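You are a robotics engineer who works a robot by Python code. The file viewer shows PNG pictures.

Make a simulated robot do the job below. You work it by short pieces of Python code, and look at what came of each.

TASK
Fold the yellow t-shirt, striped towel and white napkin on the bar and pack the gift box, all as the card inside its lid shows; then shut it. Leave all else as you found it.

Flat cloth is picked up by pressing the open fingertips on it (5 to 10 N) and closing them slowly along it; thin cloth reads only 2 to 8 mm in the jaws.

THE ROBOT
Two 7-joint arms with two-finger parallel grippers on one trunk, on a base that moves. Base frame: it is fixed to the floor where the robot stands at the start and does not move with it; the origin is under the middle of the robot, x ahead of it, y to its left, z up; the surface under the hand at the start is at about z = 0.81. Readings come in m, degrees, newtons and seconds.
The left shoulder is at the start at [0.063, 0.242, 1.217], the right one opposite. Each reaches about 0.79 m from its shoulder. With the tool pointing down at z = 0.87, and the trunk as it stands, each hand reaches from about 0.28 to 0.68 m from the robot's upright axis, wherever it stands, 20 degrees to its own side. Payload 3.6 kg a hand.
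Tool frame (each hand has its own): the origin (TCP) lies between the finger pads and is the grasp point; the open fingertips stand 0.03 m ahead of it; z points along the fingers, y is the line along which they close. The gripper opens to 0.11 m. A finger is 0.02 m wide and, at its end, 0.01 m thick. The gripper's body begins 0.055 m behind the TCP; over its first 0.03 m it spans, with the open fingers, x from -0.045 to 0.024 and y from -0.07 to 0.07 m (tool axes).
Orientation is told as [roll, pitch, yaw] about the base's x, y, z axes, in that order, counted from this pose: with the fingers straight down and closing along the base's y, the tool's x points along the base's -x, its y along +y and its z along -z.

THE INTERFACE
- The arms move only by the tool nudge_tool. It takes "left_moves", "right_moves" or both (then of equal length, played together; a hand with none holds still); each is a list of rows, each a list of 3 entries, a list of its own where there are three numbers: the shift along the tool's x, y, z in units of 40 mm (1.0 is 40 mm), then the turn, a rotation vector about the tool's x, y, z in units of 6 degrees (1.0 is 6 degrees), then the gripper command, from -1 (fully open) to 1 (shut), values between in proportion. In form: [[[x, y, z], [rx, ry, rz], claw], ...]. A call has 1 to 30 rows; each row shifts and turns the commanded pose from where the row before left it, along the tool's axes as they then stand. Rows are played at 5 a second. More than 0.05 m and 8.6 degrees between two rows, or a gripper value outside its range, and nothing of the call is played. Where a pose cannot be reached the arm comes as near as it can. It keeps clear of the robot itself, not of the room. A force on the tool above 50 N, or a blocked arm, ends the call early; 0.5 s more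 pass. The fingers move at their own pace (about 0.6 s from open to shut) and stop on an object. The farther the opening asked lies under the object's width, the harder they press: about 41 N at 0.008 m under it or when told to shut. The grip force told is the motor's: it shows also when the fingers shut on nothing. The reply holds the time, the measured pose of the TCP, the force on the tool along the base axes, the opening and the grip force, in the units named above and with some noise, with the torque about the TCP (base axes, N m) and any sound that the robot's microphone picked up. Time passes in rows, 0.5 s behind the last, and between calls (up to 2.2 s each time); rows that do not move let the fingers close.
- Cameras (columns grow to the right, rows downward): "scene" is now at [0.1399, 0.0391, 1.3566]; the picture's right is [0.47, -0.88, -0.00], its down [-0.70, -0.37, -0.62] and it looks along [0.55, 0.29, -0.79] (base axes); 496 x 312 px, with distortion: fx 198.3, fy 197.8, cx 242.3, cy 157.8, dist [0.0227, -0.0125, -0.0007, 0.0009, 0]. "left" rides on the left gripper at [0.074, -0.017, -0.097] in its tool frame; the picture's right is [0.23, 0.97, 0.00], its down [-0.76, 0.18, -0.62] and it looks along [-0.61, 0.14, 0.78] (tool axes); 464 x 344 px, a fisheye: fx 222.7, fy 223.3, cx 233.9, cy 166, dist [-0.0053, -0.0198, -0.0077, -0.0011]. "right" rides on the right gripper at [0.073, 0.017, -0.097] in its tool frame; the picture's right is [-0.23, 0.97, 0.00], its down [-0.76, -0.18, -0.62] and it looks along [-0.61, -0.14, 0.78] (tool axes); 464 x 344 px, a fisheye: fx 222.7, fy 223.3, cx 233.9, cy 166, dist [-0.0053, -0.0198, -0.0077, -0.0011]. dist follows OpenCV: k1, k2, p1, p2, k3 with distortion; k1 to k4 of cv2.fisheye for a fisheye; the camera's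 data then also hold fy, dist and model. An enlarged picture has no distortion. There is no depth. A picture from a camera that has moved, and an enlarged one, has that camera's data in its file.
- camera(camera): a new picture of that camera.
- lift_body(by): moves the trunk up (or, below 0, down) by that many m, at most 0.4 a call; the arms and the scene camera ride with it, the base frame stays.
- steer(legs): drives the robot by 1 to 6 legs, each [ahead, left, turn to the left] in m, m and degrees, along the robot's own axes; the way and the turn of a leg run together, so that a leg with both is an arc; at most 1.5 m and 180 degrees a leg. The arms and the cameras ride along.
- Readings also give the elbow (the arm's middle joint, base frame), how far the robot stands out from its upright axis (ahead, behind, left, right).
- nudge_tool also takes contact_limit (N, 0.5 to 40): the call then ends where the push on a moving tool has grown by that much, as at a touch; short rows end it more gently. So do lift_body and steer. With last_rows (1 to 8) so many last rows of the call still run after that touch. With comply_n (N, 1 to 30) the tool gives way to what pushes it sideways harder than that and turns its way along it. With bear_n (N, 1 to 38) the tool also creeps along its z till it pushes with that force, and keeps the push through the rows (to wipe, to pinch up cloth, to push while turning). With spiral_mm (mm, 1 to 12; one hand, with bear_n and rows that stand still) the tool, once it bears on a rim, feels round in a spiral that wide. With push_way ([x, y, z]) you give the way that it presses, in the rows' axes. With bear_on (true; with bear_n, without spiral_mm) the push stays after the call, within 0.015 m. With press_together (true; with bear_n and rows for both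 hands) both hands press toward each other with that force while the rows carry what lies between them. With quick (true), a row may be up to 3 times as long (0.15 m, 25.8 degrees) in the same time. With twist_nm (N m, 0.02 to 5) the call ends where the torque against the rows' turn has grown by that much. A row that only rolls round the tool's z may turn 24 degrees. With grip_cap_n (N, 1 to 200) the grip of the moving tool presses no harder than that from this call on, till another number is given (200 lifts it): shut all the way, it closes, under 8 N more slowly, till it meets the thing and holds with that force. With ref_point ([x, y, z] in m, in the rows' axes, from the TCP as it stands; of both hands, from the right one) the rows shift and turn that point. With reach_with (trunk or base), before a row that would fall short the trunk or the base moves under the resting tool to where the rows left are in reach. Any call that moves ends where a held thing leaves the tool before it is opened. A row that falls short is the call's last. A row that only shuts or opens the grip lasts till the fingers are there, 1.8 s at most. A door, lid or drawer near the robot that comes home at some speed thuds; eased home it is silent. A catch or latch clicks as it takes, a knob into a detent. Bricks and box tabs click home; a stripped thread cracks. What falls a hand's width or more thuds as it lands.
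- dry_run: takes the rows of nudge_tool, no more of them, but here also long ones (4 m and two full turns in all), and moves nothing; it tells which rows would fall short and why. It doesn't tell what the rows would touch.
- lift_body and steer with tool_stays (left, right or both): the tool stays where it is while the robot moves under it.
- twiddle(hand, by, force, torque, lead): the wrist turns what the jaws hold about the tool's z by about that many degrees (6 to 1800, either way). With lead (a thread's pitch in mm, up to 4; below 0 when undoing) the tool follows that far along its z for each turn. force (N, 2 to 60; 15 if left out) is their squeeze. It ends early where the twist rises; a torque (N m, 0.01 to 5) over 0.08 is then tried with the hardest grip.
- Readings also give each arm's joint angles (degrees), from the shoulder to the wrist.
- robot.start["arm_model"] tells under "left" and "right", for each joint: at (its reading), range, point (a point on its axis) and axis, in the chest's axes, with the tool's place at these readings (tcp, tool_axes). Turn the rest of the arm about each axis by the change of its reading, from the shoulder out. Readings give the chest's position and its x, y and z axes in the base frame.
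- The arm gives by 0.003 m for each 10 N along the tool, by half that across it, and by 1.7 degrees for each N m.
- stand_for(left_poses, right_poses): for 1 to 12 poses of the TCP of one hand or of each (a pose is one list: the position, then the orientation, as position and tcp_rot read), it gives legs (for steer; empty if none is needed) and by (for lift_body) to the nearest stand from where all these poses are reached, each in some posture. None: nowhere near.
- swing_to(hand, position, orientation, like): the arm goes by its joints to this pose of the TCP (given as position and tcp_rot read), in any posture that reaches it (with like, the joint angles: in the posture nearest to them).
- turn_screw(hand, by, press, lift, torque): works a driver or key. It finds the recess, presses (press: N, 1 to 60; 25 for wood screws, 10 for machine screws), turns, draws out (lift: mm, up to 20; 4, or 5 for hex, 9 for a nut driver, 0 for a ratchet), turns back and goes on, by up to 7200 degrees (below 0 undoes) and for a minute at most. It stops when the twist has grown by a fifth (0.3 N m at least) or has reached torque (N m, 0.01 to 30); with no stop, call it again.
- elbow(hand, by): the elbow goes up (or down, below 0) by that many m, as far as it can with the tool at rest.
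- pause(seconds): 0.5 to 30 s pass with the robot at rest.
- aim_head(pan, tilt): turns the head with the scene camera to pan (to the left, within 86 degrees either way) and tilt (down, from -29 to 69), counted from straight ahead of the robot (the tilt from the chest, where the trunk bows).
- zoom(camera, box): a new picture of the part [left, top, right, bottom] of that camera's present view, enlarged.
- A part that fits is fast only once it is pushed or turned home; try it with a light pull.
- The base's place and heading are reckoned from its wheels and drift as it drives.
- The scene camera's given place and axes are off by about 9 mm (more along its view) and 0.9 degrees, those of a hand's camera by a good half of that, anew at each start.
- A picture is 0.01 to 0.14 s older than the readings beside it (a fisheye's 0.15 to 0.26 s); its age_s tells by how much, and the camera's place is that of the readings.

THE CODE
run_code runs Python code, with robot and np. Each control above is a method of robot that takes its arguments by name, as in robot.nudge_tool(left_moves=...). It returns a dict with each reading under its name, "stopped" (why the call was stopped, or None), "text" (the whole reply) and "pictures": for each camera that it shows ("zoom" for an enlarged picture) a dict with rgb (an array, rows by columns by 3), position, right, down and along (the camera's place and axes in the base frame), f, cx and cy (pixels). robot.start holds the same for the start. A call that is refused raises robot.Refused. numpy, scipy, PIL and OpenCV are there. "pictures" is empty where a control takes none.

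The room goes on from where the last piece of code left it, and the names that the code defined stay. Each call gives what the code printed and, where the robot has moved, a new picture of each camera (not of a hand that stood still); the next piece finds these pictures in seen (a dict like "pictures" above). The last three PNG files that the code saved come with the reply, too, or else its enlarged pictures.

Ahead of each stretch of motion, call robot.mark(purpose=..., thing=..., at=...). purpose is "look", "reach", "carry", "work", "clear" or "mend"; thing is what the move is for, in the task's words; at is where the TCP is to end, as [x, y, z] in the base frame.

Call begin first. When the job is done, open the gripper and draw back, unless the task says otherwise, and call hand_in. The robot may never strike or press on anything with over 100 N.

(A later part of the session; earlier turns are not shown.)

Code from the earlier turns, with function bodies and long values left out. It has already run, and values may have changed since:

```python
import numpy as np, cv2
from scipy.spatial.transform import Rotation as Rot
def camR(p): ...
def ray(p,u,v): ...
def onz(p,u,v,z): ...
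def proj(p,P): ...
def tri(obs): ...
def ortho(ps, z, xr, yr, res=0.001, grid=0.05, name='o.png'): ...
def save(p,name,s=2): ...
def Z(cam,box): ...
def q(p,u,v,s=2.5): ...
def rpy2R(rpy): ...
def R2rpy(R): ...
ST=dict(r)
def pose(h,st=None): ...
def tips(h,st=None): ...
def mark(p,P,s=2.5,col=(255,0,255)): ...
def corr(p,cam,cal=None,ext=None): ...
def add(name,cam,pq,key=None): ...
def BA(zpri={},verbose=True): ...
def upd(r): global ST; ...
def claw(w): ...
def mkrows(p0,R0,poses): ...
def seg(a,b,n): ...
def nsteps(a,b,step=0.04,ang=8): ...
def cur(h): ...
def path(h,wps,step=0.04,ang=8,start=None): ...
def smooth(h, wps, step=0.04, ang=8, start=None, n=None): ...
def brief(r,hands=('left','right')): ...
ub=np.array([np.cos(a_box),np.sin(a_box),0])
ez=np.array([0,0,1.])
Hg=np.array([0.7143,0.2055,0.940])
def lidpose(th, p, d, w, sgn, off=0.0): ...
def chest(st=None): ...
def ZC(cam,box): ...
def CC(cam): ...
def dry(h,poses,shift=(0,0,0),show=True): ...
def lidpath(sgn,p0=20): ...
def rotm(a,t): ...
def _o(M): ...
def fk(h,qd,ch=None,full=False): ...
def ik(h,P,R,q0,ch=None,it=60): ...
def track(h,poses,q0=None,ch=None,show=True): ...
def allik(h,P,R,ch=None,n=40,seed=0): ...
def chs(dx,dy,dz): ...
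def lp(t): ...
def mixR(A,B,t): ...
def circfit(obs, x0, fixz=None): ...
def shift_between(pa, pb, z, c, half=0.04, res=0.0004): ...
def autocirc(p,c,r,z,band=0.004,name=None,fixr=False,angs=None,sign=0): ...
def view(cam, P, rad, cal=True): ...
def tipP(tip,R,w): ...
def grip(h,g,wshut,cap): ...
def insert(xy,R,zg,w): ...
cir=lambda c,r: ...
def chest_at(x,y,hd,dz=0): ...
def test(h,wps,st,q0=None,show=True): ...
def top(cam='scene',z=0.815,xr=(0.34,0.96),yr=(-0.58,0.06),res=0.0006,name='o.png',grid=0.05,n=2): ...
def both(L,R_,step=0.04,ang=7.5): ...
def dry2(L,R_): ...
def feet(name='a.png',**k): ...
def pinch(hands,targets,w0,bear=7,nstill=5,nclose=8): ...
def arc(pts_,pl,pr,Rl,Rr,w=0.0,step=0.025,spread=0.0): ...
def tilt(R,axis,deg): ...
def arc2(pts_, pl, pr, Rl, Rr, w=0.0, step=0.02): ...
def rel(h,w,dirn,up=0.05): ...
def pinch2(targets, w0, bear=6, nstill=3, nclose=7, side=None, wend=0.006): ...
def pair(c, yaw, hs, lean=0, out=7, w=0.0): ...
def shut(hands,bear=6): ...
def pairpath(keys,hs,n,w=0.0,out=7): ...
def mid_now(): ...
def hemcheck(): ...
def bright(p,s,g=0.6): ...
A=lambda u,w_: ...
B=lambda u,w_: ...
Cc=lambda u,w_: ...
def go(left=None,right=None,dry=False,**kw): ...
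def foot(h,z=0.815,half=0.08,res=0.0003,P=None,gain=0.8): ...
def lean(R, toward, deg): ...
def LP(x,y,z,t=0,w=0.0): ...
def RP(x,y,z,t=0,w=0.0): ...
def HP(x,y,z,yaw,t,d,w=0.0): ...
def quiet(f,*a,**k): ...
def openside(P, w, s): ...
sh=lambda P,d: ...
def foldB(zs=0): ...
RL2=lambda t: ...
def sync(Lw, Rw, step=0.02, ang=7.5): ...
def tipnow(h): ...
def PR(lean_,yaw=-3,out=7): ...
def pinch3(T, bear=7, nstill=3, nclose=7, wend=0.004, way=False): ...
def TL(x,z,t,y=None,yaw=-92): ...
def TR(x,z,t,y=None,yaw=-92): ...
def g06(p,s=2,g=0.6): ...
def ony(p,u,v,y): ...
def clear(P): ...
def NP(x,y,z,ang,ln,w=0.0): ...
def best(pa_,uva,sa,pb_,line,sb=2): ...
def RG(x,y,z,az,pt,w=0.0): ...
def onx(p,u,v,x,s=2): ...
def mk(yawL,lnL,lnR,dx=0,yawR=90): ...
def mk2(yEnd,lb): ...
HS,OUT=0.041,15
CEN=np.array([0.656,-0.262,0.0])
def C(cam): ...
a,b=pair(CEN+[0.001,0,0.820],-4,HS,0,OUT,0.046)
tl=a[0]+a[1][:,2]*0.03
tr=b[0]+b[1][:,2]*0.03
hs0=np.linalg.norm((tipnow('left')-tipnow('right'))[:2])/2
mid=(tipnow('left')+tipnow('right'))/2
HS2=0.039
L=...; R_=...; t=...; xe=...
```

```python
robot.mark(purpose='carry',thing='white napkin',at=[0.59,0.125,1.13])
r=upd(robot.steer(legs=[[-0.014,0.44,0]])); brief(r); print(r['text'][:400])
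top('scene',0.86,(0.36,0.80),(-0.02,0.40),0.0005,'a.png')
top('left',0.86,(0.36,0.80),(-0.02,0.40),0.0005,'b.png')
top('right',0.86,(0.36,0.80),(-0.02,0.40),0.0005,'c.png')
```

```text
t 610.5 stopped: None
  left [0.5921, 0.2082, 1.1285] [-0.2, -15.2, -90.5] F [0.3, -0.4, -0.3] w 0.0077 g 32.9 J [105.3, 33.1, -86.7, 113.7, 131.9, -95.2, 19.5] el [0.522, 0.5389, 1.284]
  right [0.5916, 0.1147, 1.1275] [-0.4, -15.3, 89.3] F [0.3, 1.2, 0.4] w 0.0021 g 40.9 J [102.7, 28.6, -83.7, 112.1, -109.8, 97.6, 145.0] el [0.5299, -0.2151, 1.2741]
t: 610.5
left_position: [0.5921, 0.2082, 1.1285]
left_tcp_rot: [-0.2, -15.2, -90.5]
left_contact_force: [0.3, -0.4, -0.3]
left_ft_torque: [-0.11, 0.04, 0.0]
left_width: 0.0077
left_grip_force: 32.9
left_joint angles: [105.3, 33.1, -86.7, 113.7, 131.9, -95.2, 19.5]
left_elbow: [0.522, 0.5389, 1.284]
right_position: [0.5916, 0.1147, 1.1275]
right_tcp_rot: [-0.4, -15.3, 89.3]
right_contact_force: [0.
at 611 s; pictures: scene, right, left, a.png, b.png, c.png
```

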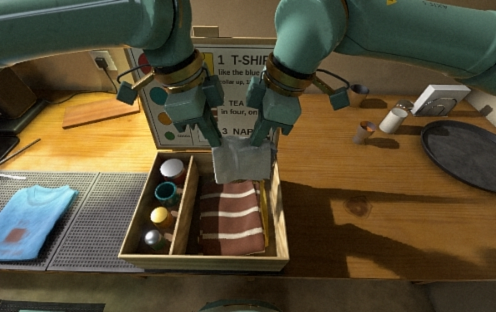

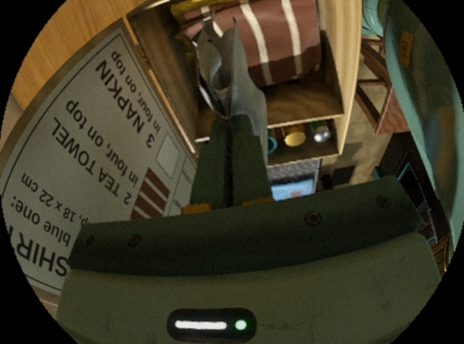

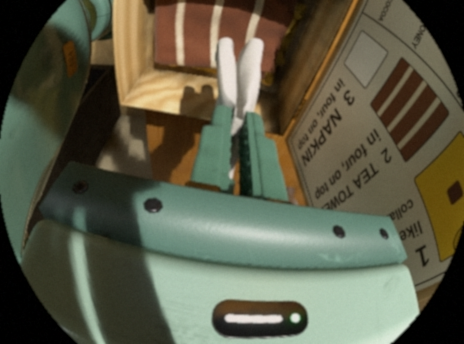

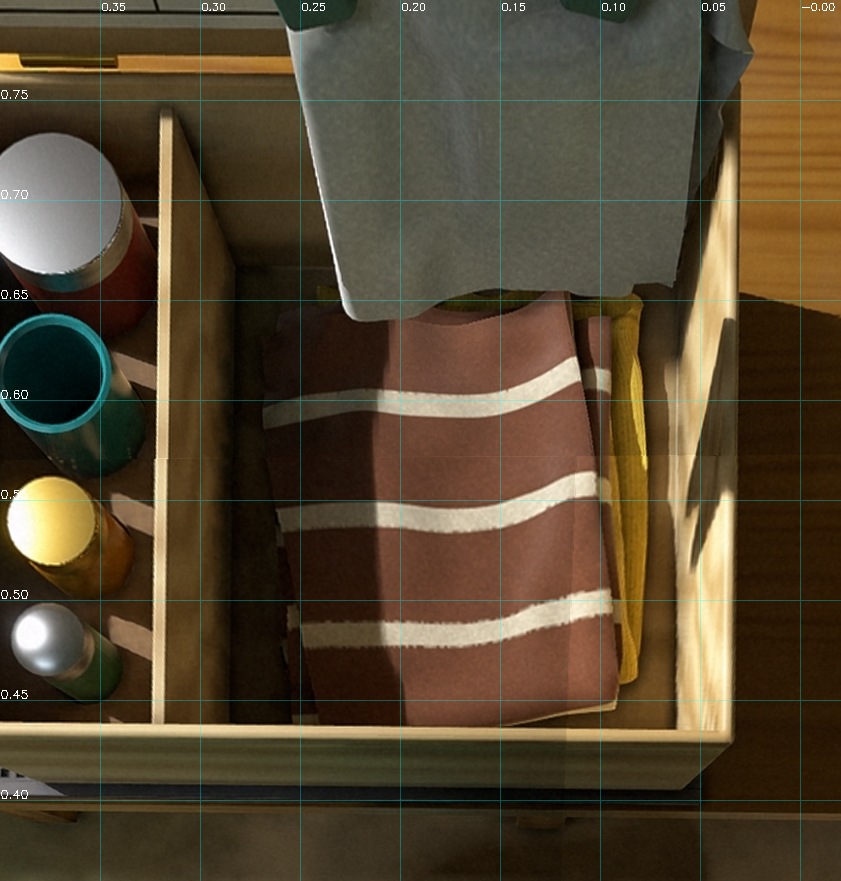

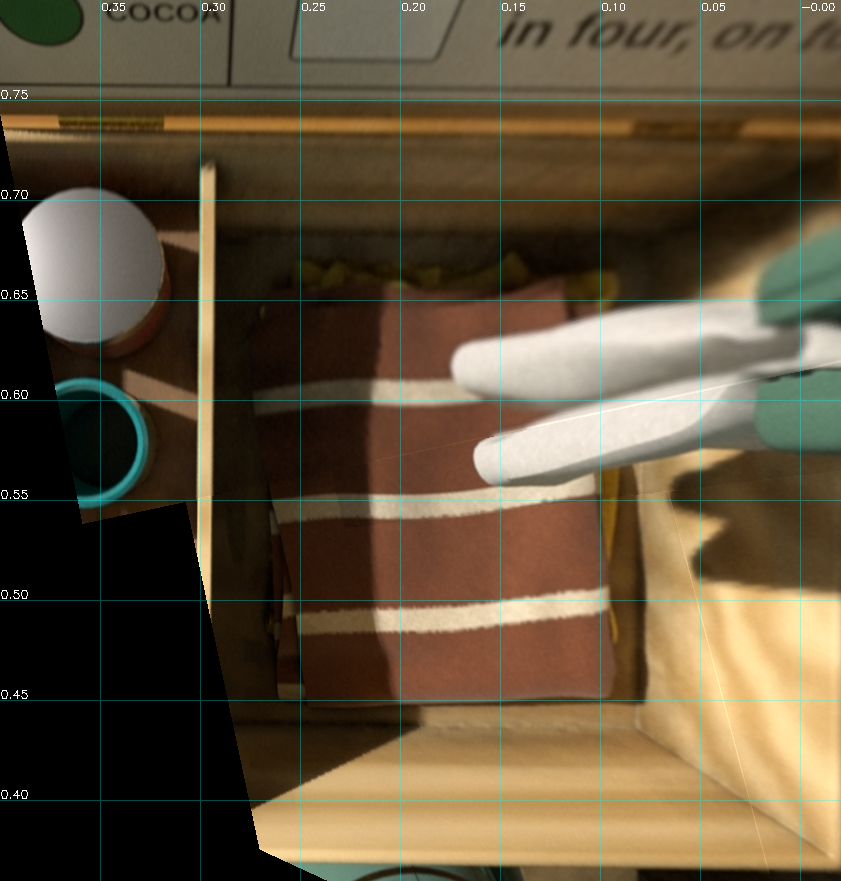

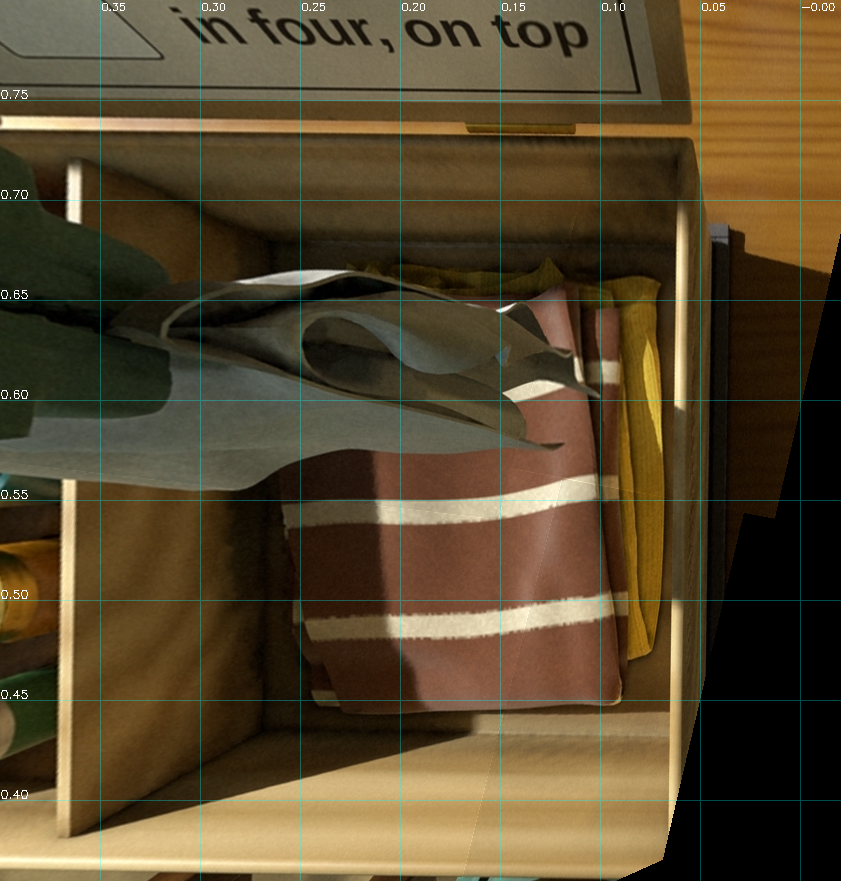

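```python
mid=(tipnow('left')+tipnow('right'))/2
for ye in (-91,-88,-85):
    keys=[(mid,-90.5,0),((0.51,0.188,1.045),ye,0),((0.474,0.195,0.992),ye,0),((0.478,0.195,0.968),ye,0),((0.50,0.195,0.944),ye,0),((0.535,0.195,0.914),-90,0),((0.575,0.195,0.888),-90,-3),((0.598,0.195,0.877),-90,-4)]
    L,R_=pairpath(keys,0.039,24,out=OUT); t=dry2(L,R_)
    if 'every' in t: break
print(ye, L[-1][1][:,2], R_[-1][1][:,2], L[-1][0], R_[-1][0])
```

```text
every row is in reach
-91 [-0.0674 -0.2588 -0.9636] [-0.0674  0.2588 -0.9636] [0.6    0.2418 0.9059] [0.6    0.1482 0.9059]
at 611 s; pictures: scene
```

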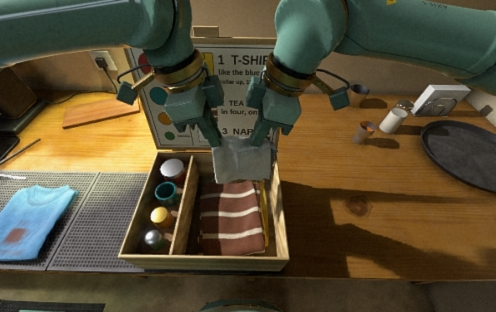

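```python
robot.mark(purpose='carry',thing='white napkin',at=[0.60,0.148,0.906])
r=go(left=L,right=R_)
top('scene',0.868,(0.40,0.74),(0.02,0.34),0.0004,'a.png')
save(g06(view('right',[0.56,0.14,0.87],0.09),2,0.7),'b.png',1); save(g06(view('left',[0.56,0.23,0.87],0.09),2,0.7),'c.png',1)
```

```text
t 616.6 stopped: None
  left [0.6005, 0.2424, 0.9055] [-4.2, -15.1, -89.0] F [-0.3, 0.0, -0.4] w 0.0077 g 32.6 J [78.0, 36.0, -95.1, 106.3, 102.4, -78.2, 2.9] el [0.5042, 0.5529, 1.1521]
  right [0.5997, 0.1494, 0.9058] [4.1, -15.1, 89.0] F [0.4, 1.2, -0.1] w 0.0021 g 40.8 J [77.0, 20.6, -93.8, 97.9, -125.1, 80.9, 144.4] el [0.5298, -0.1729, 1.137]
  > left joints allow a turn about the tool's z of: [180.0, -170.0]
  > right joints allow a turn about the tool's z of: [50.0, -320.0]
at 617 s; pictures: scene, right, left, a.png, b.png, c.png
```

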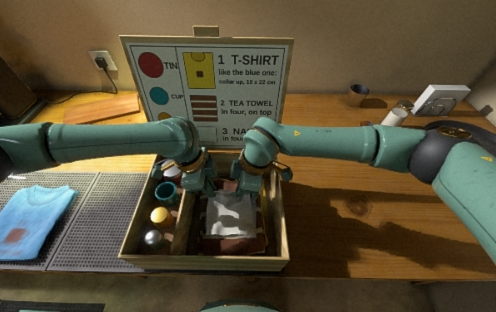

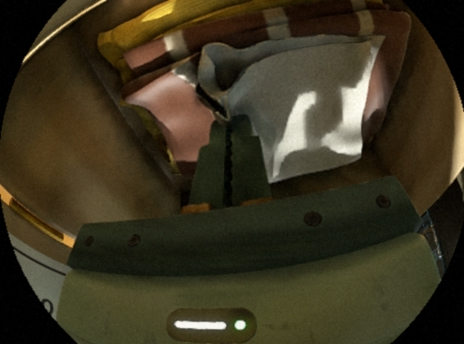

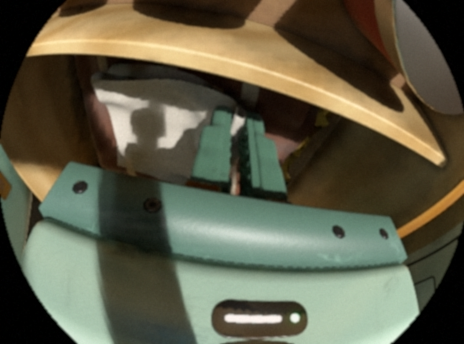

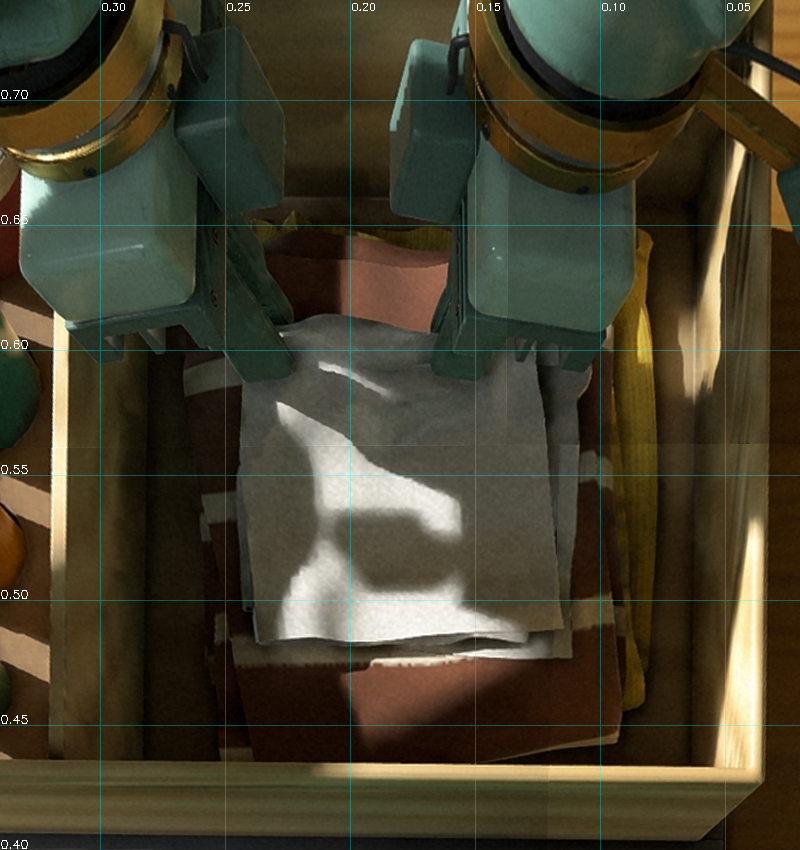

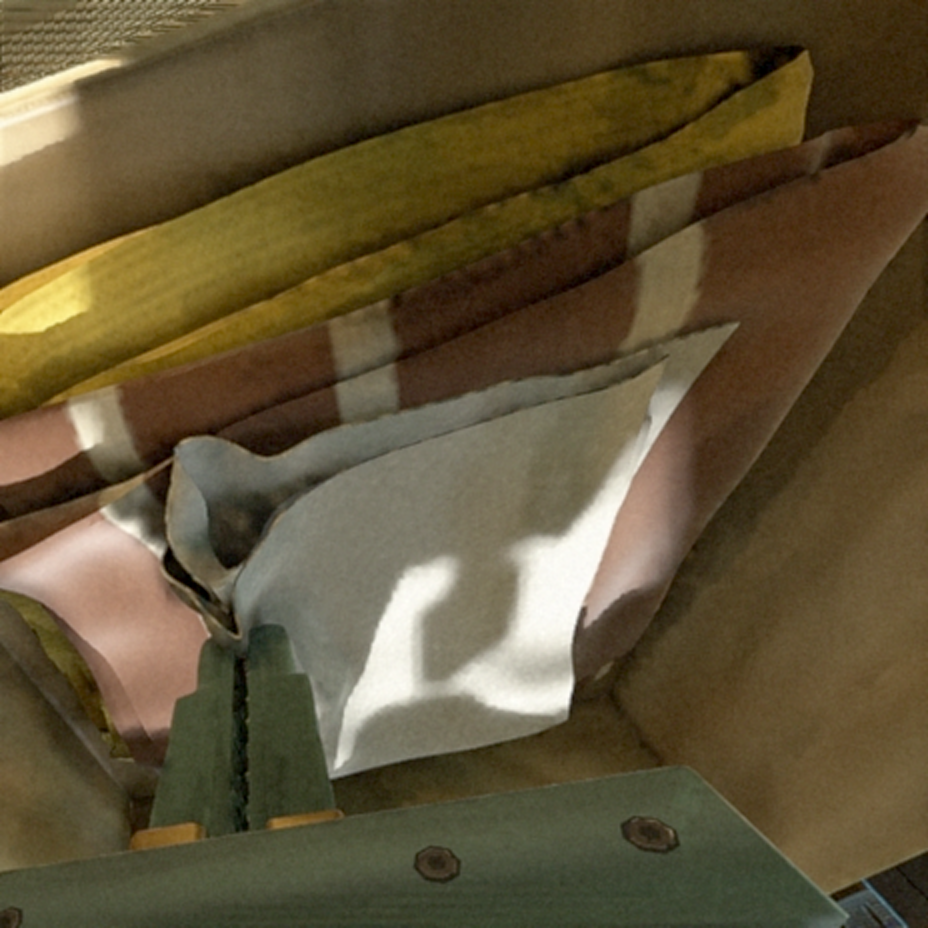

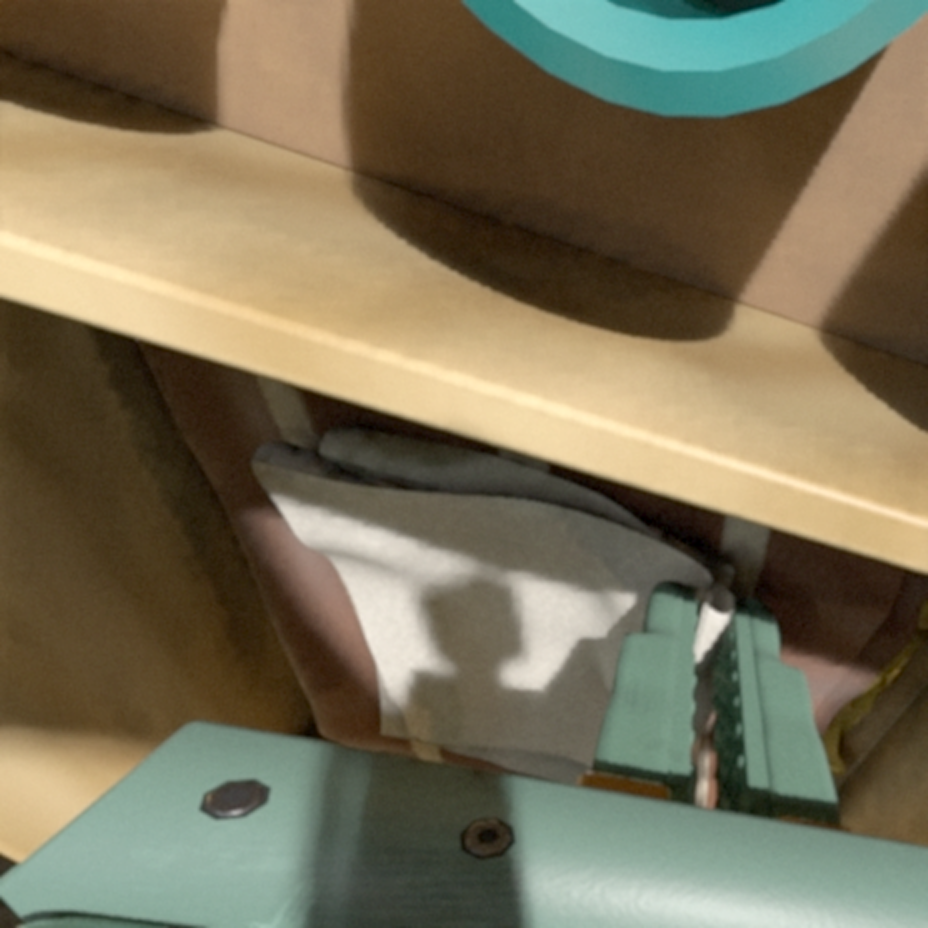

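```python
print(Hg)
print(ST['text'][ST['text'].find('chest')-300:][:900] if 'text' in ST else ST.keys())
pl=view('scene',[0.78,0.24,1.23],0.06); save(g06(pl,2,0.7),'a.png',1)
pw=view('scene',[0.74,0.24,1.08],0.24); save(g06(pw,2,0.7),'b.png',1)
```

```text
[0.7143 0.2055 0.94  ]
, 144.4]
right_elbow: [0.5298, -0.1729, 1.137]
left joints allow a turn about the tool's z of: [180.0, -170.0]
right joints allow a turn about the tool's z of: [50.0, -320.0]
trunk travel left (down, up): [-0.353, 0.41]
robot x, y, heading: [0.189, 0.1567, -0.2]
stands out: [0.48, 0.32, 0.46, 0.38]
chest position: [0.2274, 0.1527, 1.239]
chest axes: [[0.9944, -0.0056, -0.1051], [0.0056, 1.0, -0.0001], [0.1051, -0.0005, 0.9945]]
head pan, tilt: [0.1, 51.9]
at 617 s; pictures: a.png, b.png
```

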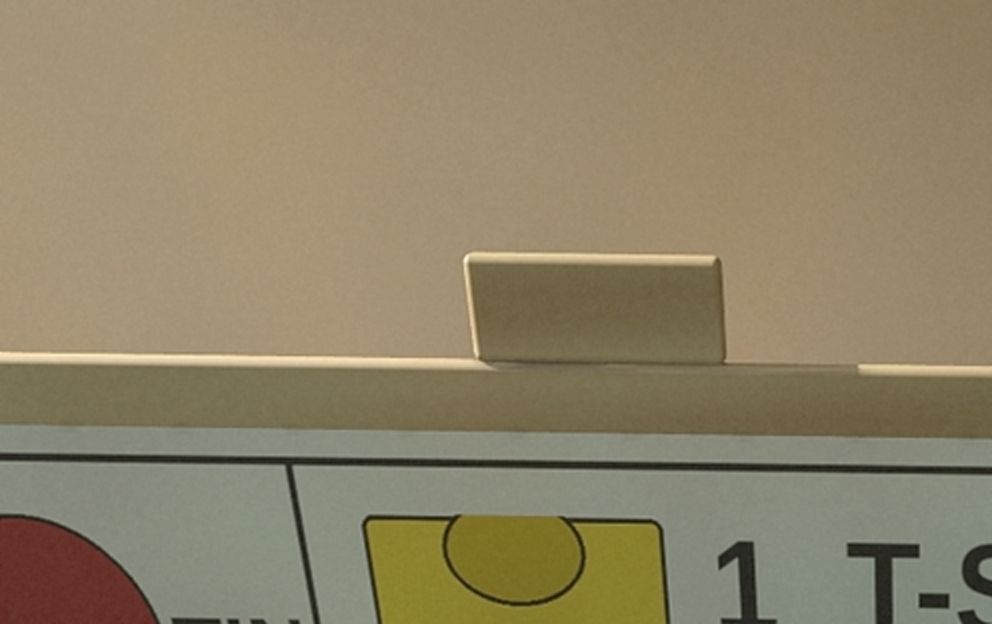

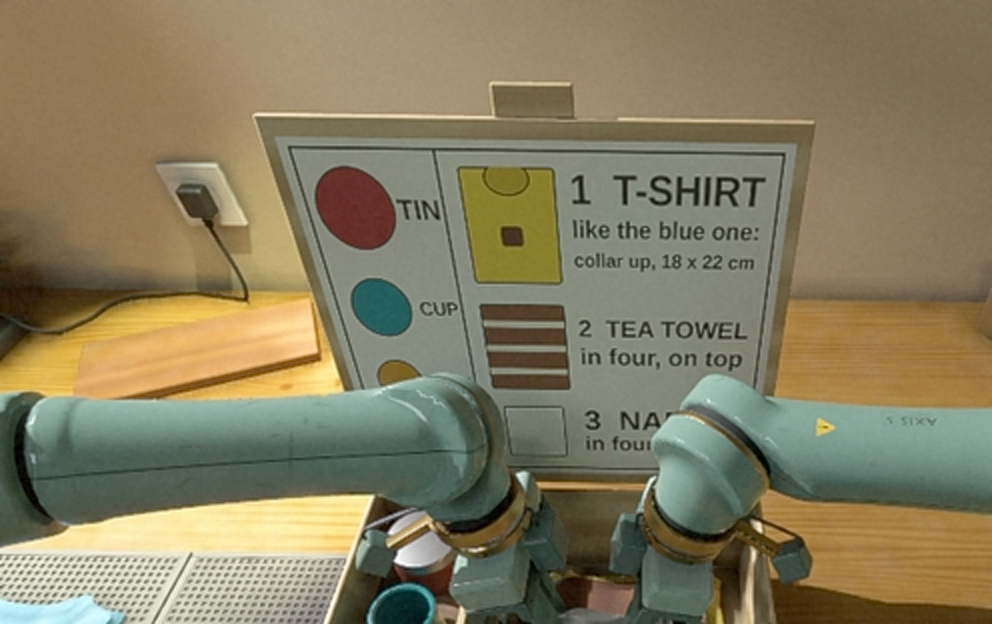

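```python
robot.mark(purpose='clear',thing='white napkin',at=[0.55,-0.05,1.12])
L0=cur('left');R0=cur('right'); L0=(L0[0],L0[1],0.008)
def rel(P,s): return [openside(P,0.016,s),openside(P,0.026,s),sh(openside(P,0.036,s),[0,0,0.002]),sh(openside(P,0.036,s),[0,0,0.008]),sh(openside(P,0.036,s),[-0.001,0,0.024]),sh(openside(P,0.036,s),[-0.003,0,0.05])]
La=rel(L0,-1);Ra=rel(R0,1)
Lb=smooth('left',[HP(0.59,0.25,1.0,-90,5,(0,-1),0.04),HP(0.575,0.30,1.10,-90,15,(1,0),0.045)],start=La[-1],n=9)
Rb=smooth('right',[HP(0.595,0.12,1.0,90,10,(0,1),0.04),HP(0.55,-0.06,1.09,100,0,(0,1),0.045)],start=Ra[-1],n=9)
t=dry2(La+Lb,Ra+Rb)
if 'every' in t:
    r=go(left=La+Lb,right=Ra+Rb)
    top('scene',0.866,(0.40,0.74),(0.02,0.42),0.0004,'a.png')
    top('left',0.866,(0.40,0.74),(0.02,0.42),0.0004,'b.png')
    save(g06(view('right',[0.55,0.17,0.87],0.13),2,0.7),'c.png',1)
```

```text
every row is in reach
t 620.4 stopped: None
  left [0.566, 0.2995, 1.1294] [15.0, 0.2, -90.1] F [-0.2, -0.4, -0.1] w 0.0444 g 0.0 J [117.5, 43.3, -96.4, 132.8, 124.5, -103.4, 31.6] el [0.4801, 0.5859, 1.3261]
  right [0.5489, -0.0595, 1.121] [0.1, 0.2, 99.6] F [0.1, 0.4, 0.4] w 0.0462 g 0.0 J [112.9, 54.4, -93.8, 128.5, -112.8, 112.2, 117.4] el [0.4409, -0.3269, 1.296]
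  > left joints allow a turn about the tool's z of: [240.0, -170.0]
  > right joints allow a turn about the tool's z of: [80.0, -290.0]
at 620 s; pictures: scene, right, left, a.png, b.png, c.png
```

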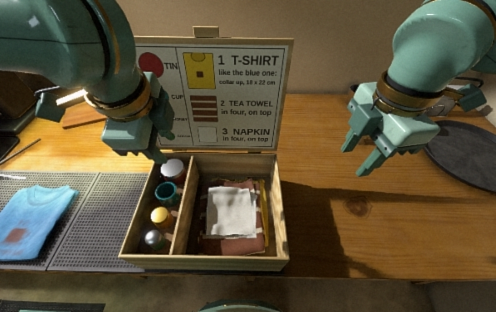

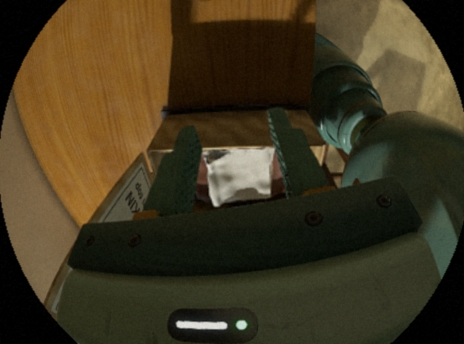

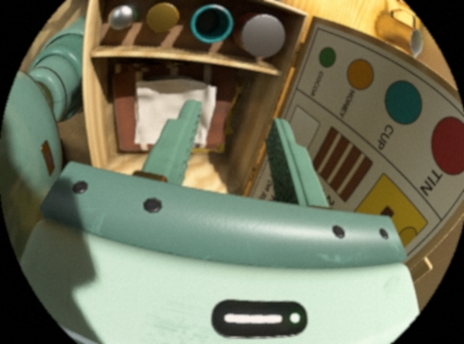

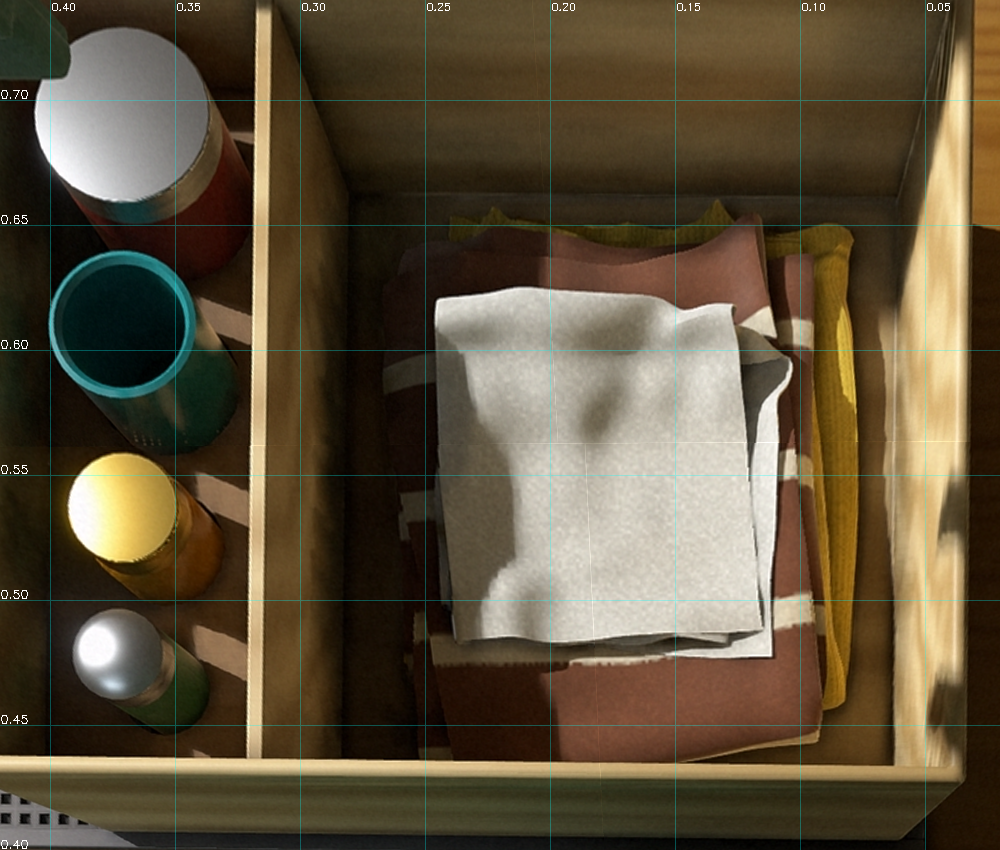

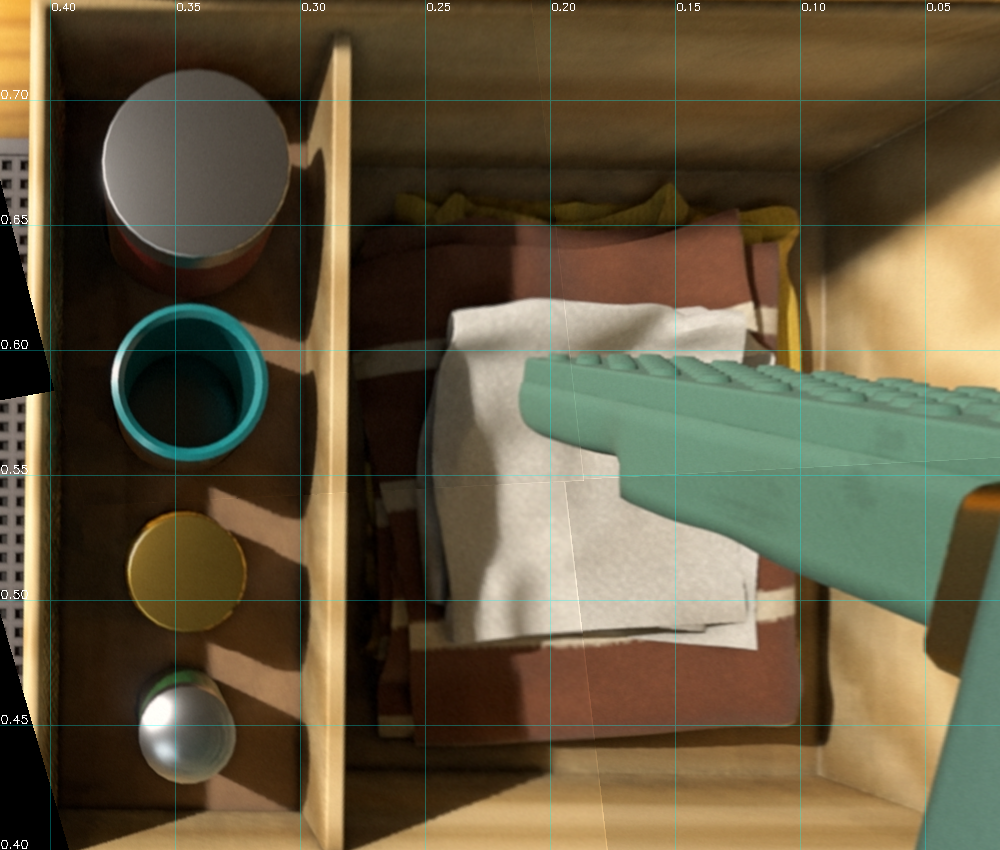

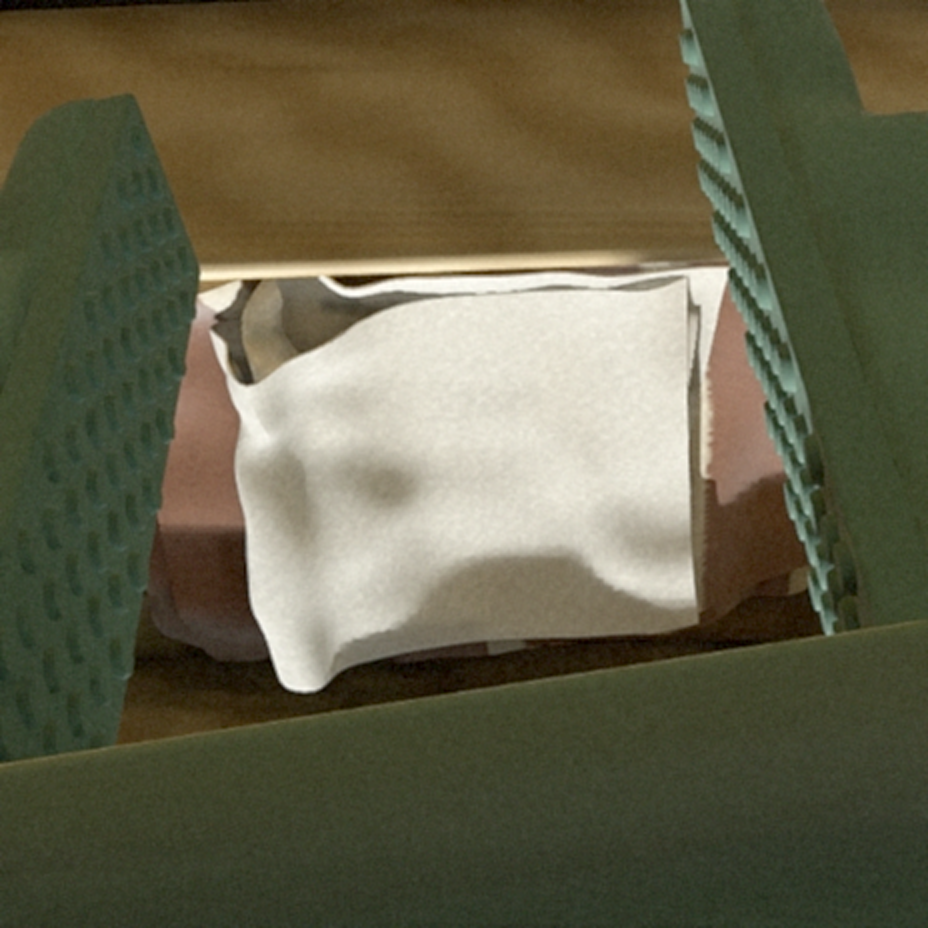

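```python
ps1=view('scene',[0.77,0.23,1.23],0.05); pl1=view('left',[0.77,0.23,1.23],0.07)
ps2=view('scene',[0.70,0.23,0.94],0.20); pl2=view('left',[0.70,0.30,0.94],0.14)
save(g06(ps1,2,0.7),'a.png',1); save(g06(pl1,2,0.7),'b.png',1)
top('scene',0.938,(0.36,0.76),(0.0,0.46),0.0005,'c.png')
print(ub)
```

```text
[ 0.9986 -0.0532  0.    ]
at 620 s; pictures: a.png, b.png, c.png
```

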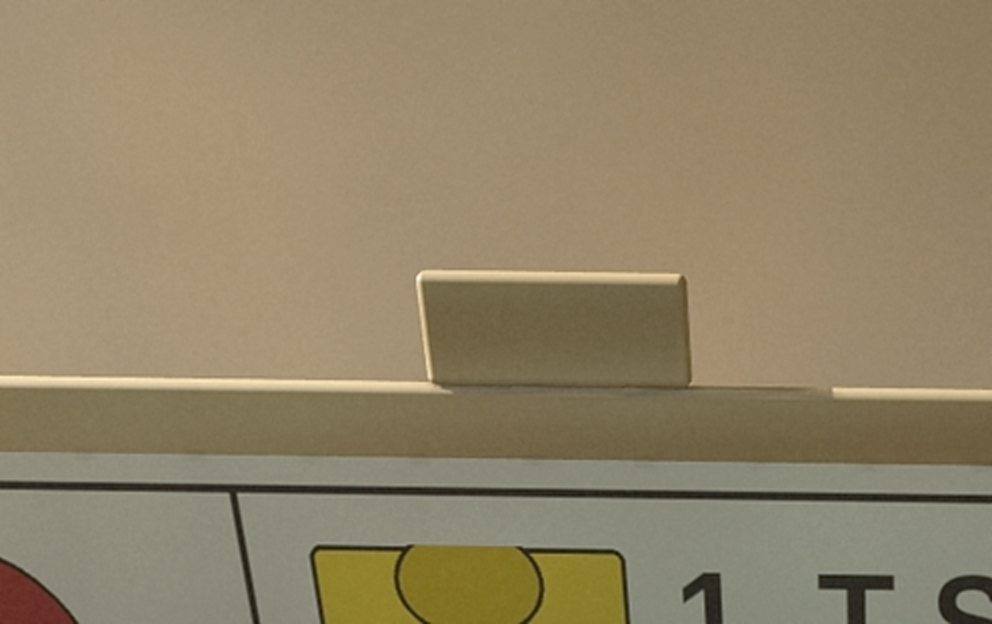

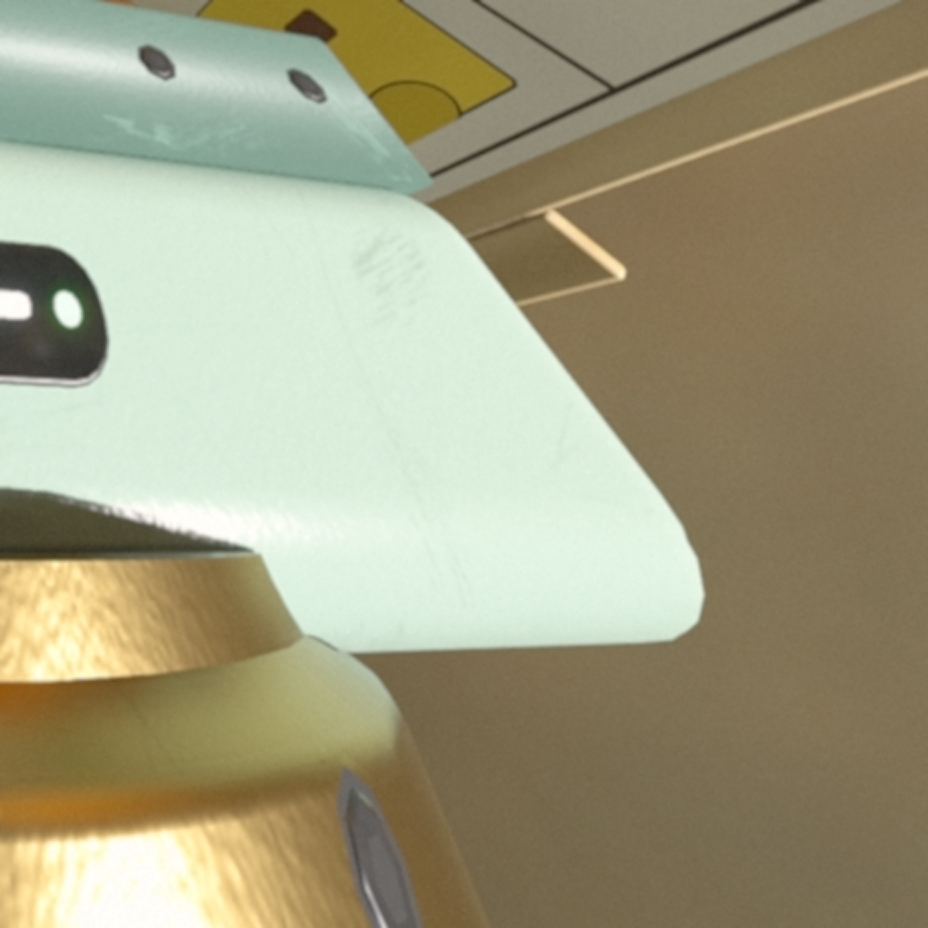

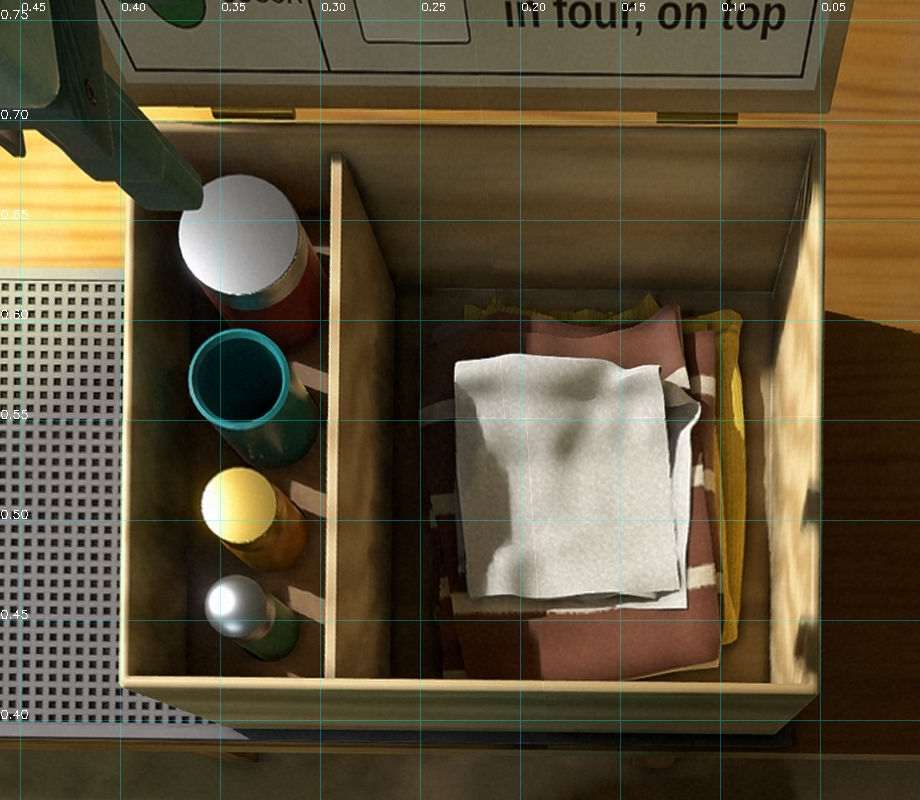

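```python
A=tri([q(ps1,419,273,2),q(pl1,623,274,2)]); B=tri([q(ps1,431,381,2),q(pl1,548,213,2)]); print(A,B)
Hn=np.array([0.701,0.224,0.940])
for P in (A[0],B[0]): d=P-Hn; print(np.hypot(d[0],d[2]),np.degrees(np.arctan2(d[2],-d[0])))
print(onx(ps1,686,277,A[0][0]),onx(ps1,419,273,A[0][0]))
Hg=Hn; ub=np.array([1,-0.01,0.]); ub/=np.linalg.norm(ub)
pit=lambda th: float(np.interp(th,[0,12,30,60,88,104],[20,20,24,33,45,48]))
def topose(P):
    return [*map(float,P[0]),*map(float,Rot.from_matrix(P[1]@rpy2R([0,0,0]).T).as_euler('xyz',degrees=True))]
for sg in (1,-1):
    Ps=[lidpose(th,pit(th),0.014,0.04,sg) for th in (103,88,60,30,12,0)]
    print(sg,[np.round(topose(P),3).tolist() for P in (Ps[0],Ps[-1])])
    print(robot.stand_for(left_poses=[topose(P) for P in Ps])['text'])
    print(robot.stand_for(right_poses=[topose(P) for P in Ps])['text'])
```

```text
(array([0.7683, 0.2468, 1.2376]), [0.0002, 0.0002]) (array([0.764 , 0.247 , 1.2211]), [0.0005, 0.0005])
0.3051492144340708 102.74095841396436
0.2880351493275391 102.637215081327
[0.7683 0.1968 1.2373] [0.7683 0.2467 1.2374]
1 [[0.758, 0.223, 1.244, 42.188, 0.0, -90.573], [0.393, 0.227, 0.964, 70.0, 0.0, -90.573]]
legs: [[-0.075, -0.075, 0.0]]
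by: 0.2
legs: [[-0.075, -0.15, 0.0], [0.0, 0.0, 60.0]]
by: 0.0
-1 [[0.758, 0.223, 1.244, -42.188, 0.0, 89.427], [0.393, 0.227, 0.964, -70.0, 0.0, 89.427]]
legs: [[-0.075, -0.075, 0.0]]
by: 0.2
legs: [[-0.15, -0.15, 0.0], [0.0, 0.0, 60.0]]
by: 0.0
at 620 s; pictures: scene
```

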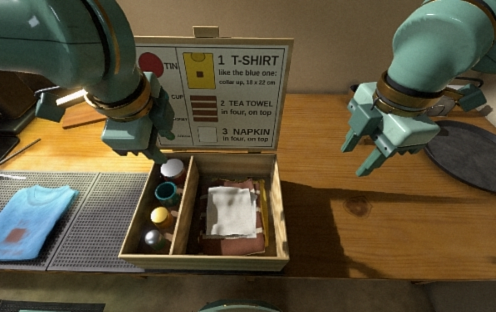

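```python
Hg=np.array([0.701,0.2225,0.940]); RT=0.305
def lidp(th,p,d,w,off=0.0,sgn=1):
    t=np.radians(th);pp=np.radians(p); er=-np.cos(t)*ub+np.sin(t)*ez
    z=np.cos(pp)*ub-np.sin(pp)*ez; up=np.sin(pp)*ub+np.cos(pp)*ez
    T=Hg+RT*er; de=pp-t
    low=T+z*d+up*(min(0,d*np.tan(de))+off)
    y=sgn*up; R=np.array([np.cross(y,z),y,z]).T
    return (low+up*w/2-z*0.03,R,w)
pit=lambda th: float(np.interp(th,[0,12,30,60,88,103],[22,22,26,39,56,65]))
dep=lambda th: float(np.interp(th,[0,12,30,103],[0.011,0.011,0.016,0.018]))
Ps=[sh(lidp(103,65,0.018,0.05,-0.008),[0.008,0,0.045])]+[lidp(th,pit(th),dep(th),0.028) for th in (103,88,60,30,12,0)]+[sh(lidp(0,22,0.011,0.04,-0.006),[-0.04,0,0.012])]
print(robot.stand_for(left_poses=[topose(P) for P in Ps])['text'])
for dx in (-0.10,-0.14,-0.18):
  for dy in (0,-0.08,-0.15):
    for dz in (0.1,0.2):
        t=dry('left',Ps,shift=(dx,dy,dz),show=False); print(dx,dy,dz,t[:110])
```

```text
legs: [[0.0, -0.3, 0.0]]
by: 0.2
-0.1 0 0.1 left hand would fall short: row 5, 6, 7, 8 (row 5: the arm would meet the robot's body; short by 0.06 m and 5.
-0.1 0 0.2 left hand would fall short: row 5, 6, 7, 8 (row 5: the arm would meet the robot's body; short by 0.053 m and 4
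-0.1 -0.08 0.1 left hand would fall short: row 5, 6, 7, 8 (row 5: joint 4 at its end (1 is at the shoulder); short by 0.13 m 
-0.1 -0.08 0.2 every row is in reach
-0.1 -0.15 0.1 left hand would fall short: row 5, 6, 7, 8 (row 5: joint 4 at its end (1 is at the shoulder); short by 0.15 m 
-0.1 -0.15 0.2 every row is in reach
-0.14 0 0.1 left hand would fall short: row 1, 2, 5, 6, 7, 8 (row 1: the arm is stretched; short by 0.024 m and 1.0 degree
-0.14 0 0.2 left hand would fall short: row 1 (row 1: the arm is stretched; short by 0.01 m and 0.0 degrees; another postu
-0.14 -0.08 0.1 left hand would fall short: row 1, 5, 6 (row 1: the arm is stretched; short by 0.006 m and 0.0 degrees; anothe
-0.14 -0.08 0.2 every row is in reach
-0.14 -0.15 0.1 left hand would fall short: row 5, 6, 7, 8 (row 5: joint 4 at its end (1 is at the shoulder); short by 0.098 m
-0.14 -0.15 0.2 every row is in reach
-0.18 0 0.1 left hand would fall short: row 1, 2 (row 1: the arm is stretched; short by 0.065 m and 1.0 degrees; another p
-0.18 0 0.2 left hand would fall short: row 1, 2 (row 1: the arm is stretched; short by 0.052 m and 1.0 degrees; another p
-0.18 -0.08 0.1 left hand would fall short: row 1, 2 (row 1: the arm is stretched; short by 0.048 m and 1.0 degrees; another p
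-0.18 -0.08 0.2 left hand would fall short: row 1, 2 (row 1: the arm is stretched; short by 0.035 m and 1.0 degrees; another p
-0.18 -0.15 0.1 left hand would fall short: row 1, 2, 5 (row 1: the arm is stretched; short by 0.042 m and 1.0 degrees; anothe
-0.18 -0.15 0.2 left hand would fall short: row 1, 2 (row 1: the arm is stretched; short by 0.028 m and 1.0 degrees; another p
at 620 s; pictures: scene
```

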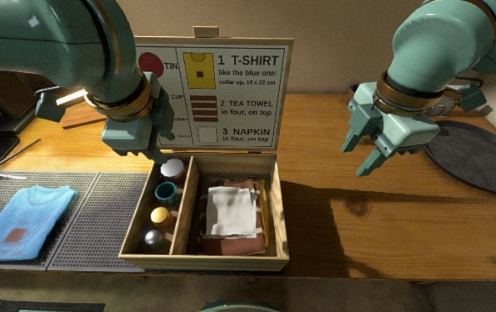

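```python
robot.mark(purpose='reach',thing='gift box lid',at=[float(v) for v in Ps[0][0]])
r=upd(robot.lift_body(by=0.2)); brief(r); print(r['text'][r['text'].find('trunk travel'):])
dense=[Ps[0]]+[lidp(th,pit(th),dep(th),0.028) for th in np.linspace(103,0,22)]+[Ps[-1]]
for dx in (-0.04,-0.07,-0.10,-0.13):
  for dy in (-0.08,-0.14,-0.2):
        t=dry('left',dense,shift=(dx,dy,0),show=False); print(dx,dy,t[:130])
```

```text
t 623.5 stopped: None
  left [0.5673, 0.2994, 1.3281] [15.1, 0.1, -90.1] F [-0.1, -0.4, -0.3] w 0.0444 g 0.1 J [115.4, 41.7, -102.1, 126.2, 122.0, -97.6, 23.5] el [0.4481, 0.579, 1.5379]
  right [0.5495, -0.06, 1.3201] [0.1, 0.3, 99.7] F [-0.1, 0.3, 0.1] w 0.0462 g 0.1 J [97.9, 51.8, -84.0, 121.5, -121.7, 121.0, 109.1] el [0.4251, -0.3169, 1.468]
trunk travel left (down, up): [-0.553, 0.21]
robot x, y, heading: [0.189, 0.1567, -0.2]
stands out: [0.42, 0.32, 0.49, 0.53]
chest position: [0.1952, 0.1527, 1.4385]
chest axes: [[0.9999, -0.0056, -0.0151], [0.0056, 1.0, 0.0], [0.0151, -0.0001, 0.9999]]
head pan, tilt: [0.1, 51.9]
-0.04 -0.08 left hand would fall short: row 13, 14, 15, 16, 17, 18, 19, 20, 21, 22, 23, 24 (row 13: joint 4 at its end (1 is at the shoulder);
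-0.04 -0.14 left hand would fall short: row 11, 12, 13, 14, 15, 16, 17, 18, 19, 20 (row 11: joint 4 at its end (1 is at the shoulder); short b
-0.04 -0.2 left hand would fall short: row 11, 12, 13, 14, 15, 16, 17, 18, 19, 20 (row 11: joint 4 at its end (1 is at the shoulder); short b
-0.07 -0.08 every row is in reach
-0.07 -0.14 left hand would fall short: row 14 (row 14: joint 4 at its end (1 is at the shoulder); short by 0.018 m and 1.0 degrees; another p
-0.07 -0.2 left hand would fall short: row 14 (row 14: joint 4 at its end (1 is at the shoulder); short by 0.018 m and 1.0 degrees; another p
-0.1 -0.08 every row is in reach
-0.1 -0.14 every row is in reach
-0.1 -0.2 every row is in reach
-0.13 -0.08 left hand would fall short: row 1 (row 1: the arm is stretched; short by 0.014 m and 0.0 degrees; another posture of the arm reach
-0.13 -0.14 left hand would fall short: row 1 (row 1: the arm is stretched; short by 0.008 m and 0.0 degrees; another posture of the arm reach
-0.13 -0.2 left hand would fall short: row 1 (row 1: the arm is stretched; short by 0.007 m and 0.0 degrees; another posture of the arm reach
at 623 s; pictures: scene, right, left
```

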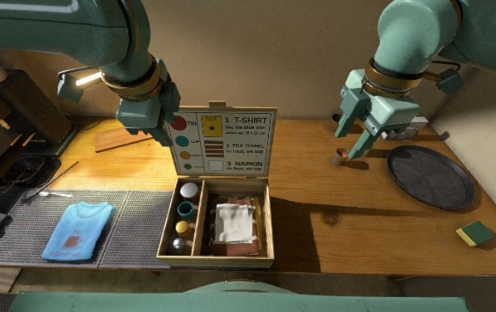

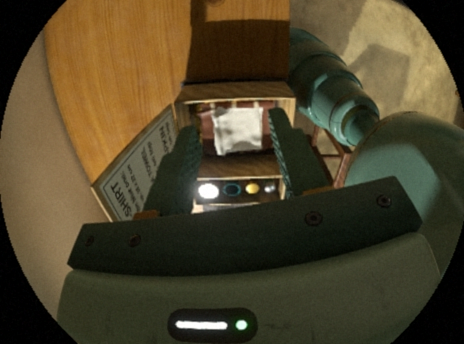

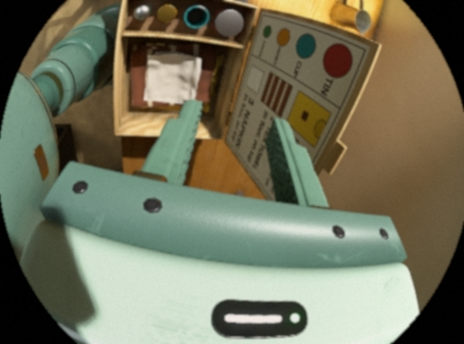

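```python
r=upd(robot.steer(legs=[[-0.095,-0.11,0]])); brief(r); print(r['text'][r['text'].find('robot x'):][:60])
ps1=view('scene',[0.768,0.222,1.23],0.05); pl1=view('left',[0.768,0.222,1.23],0.07)
save(g06(ps1,2,0.7),'a.png',1); save(g06(pl1,2,0.7),'b.png',1)
top('scene',0.938,(0.36,0.76),(0.0,0.46),0.0005,'c.png')
```

```text
t 625.3 stopped: None
  left [0.4714, 0.1938, 1.3285] [15.1, 0.1, -90.0] F [-0.1, -0.1, -0.3] w 0.0444 g 0.0 J [115.5, 41.7, -102.1, 126.1, 122.1, -97.7, 23.5] el [0.3509, 0.472, 1.538]
  right [0.4533, -0.1654, 1.3202] [0.1, 0.3, 99.7] F [0.3, 0.4, 0.1] w 0.0462 g 0.1 J [97.9, 51.8, -84.0, 121.6, -121.7, 121.0, 109.2] el [0.3291, -0.4241, 1.468]
robot x, y, heading: [0.0883, 0.045, -0.2]
stands out: [0.43
at 625 s; pictures: scene, right, left, a.png, b.png, c.png
```

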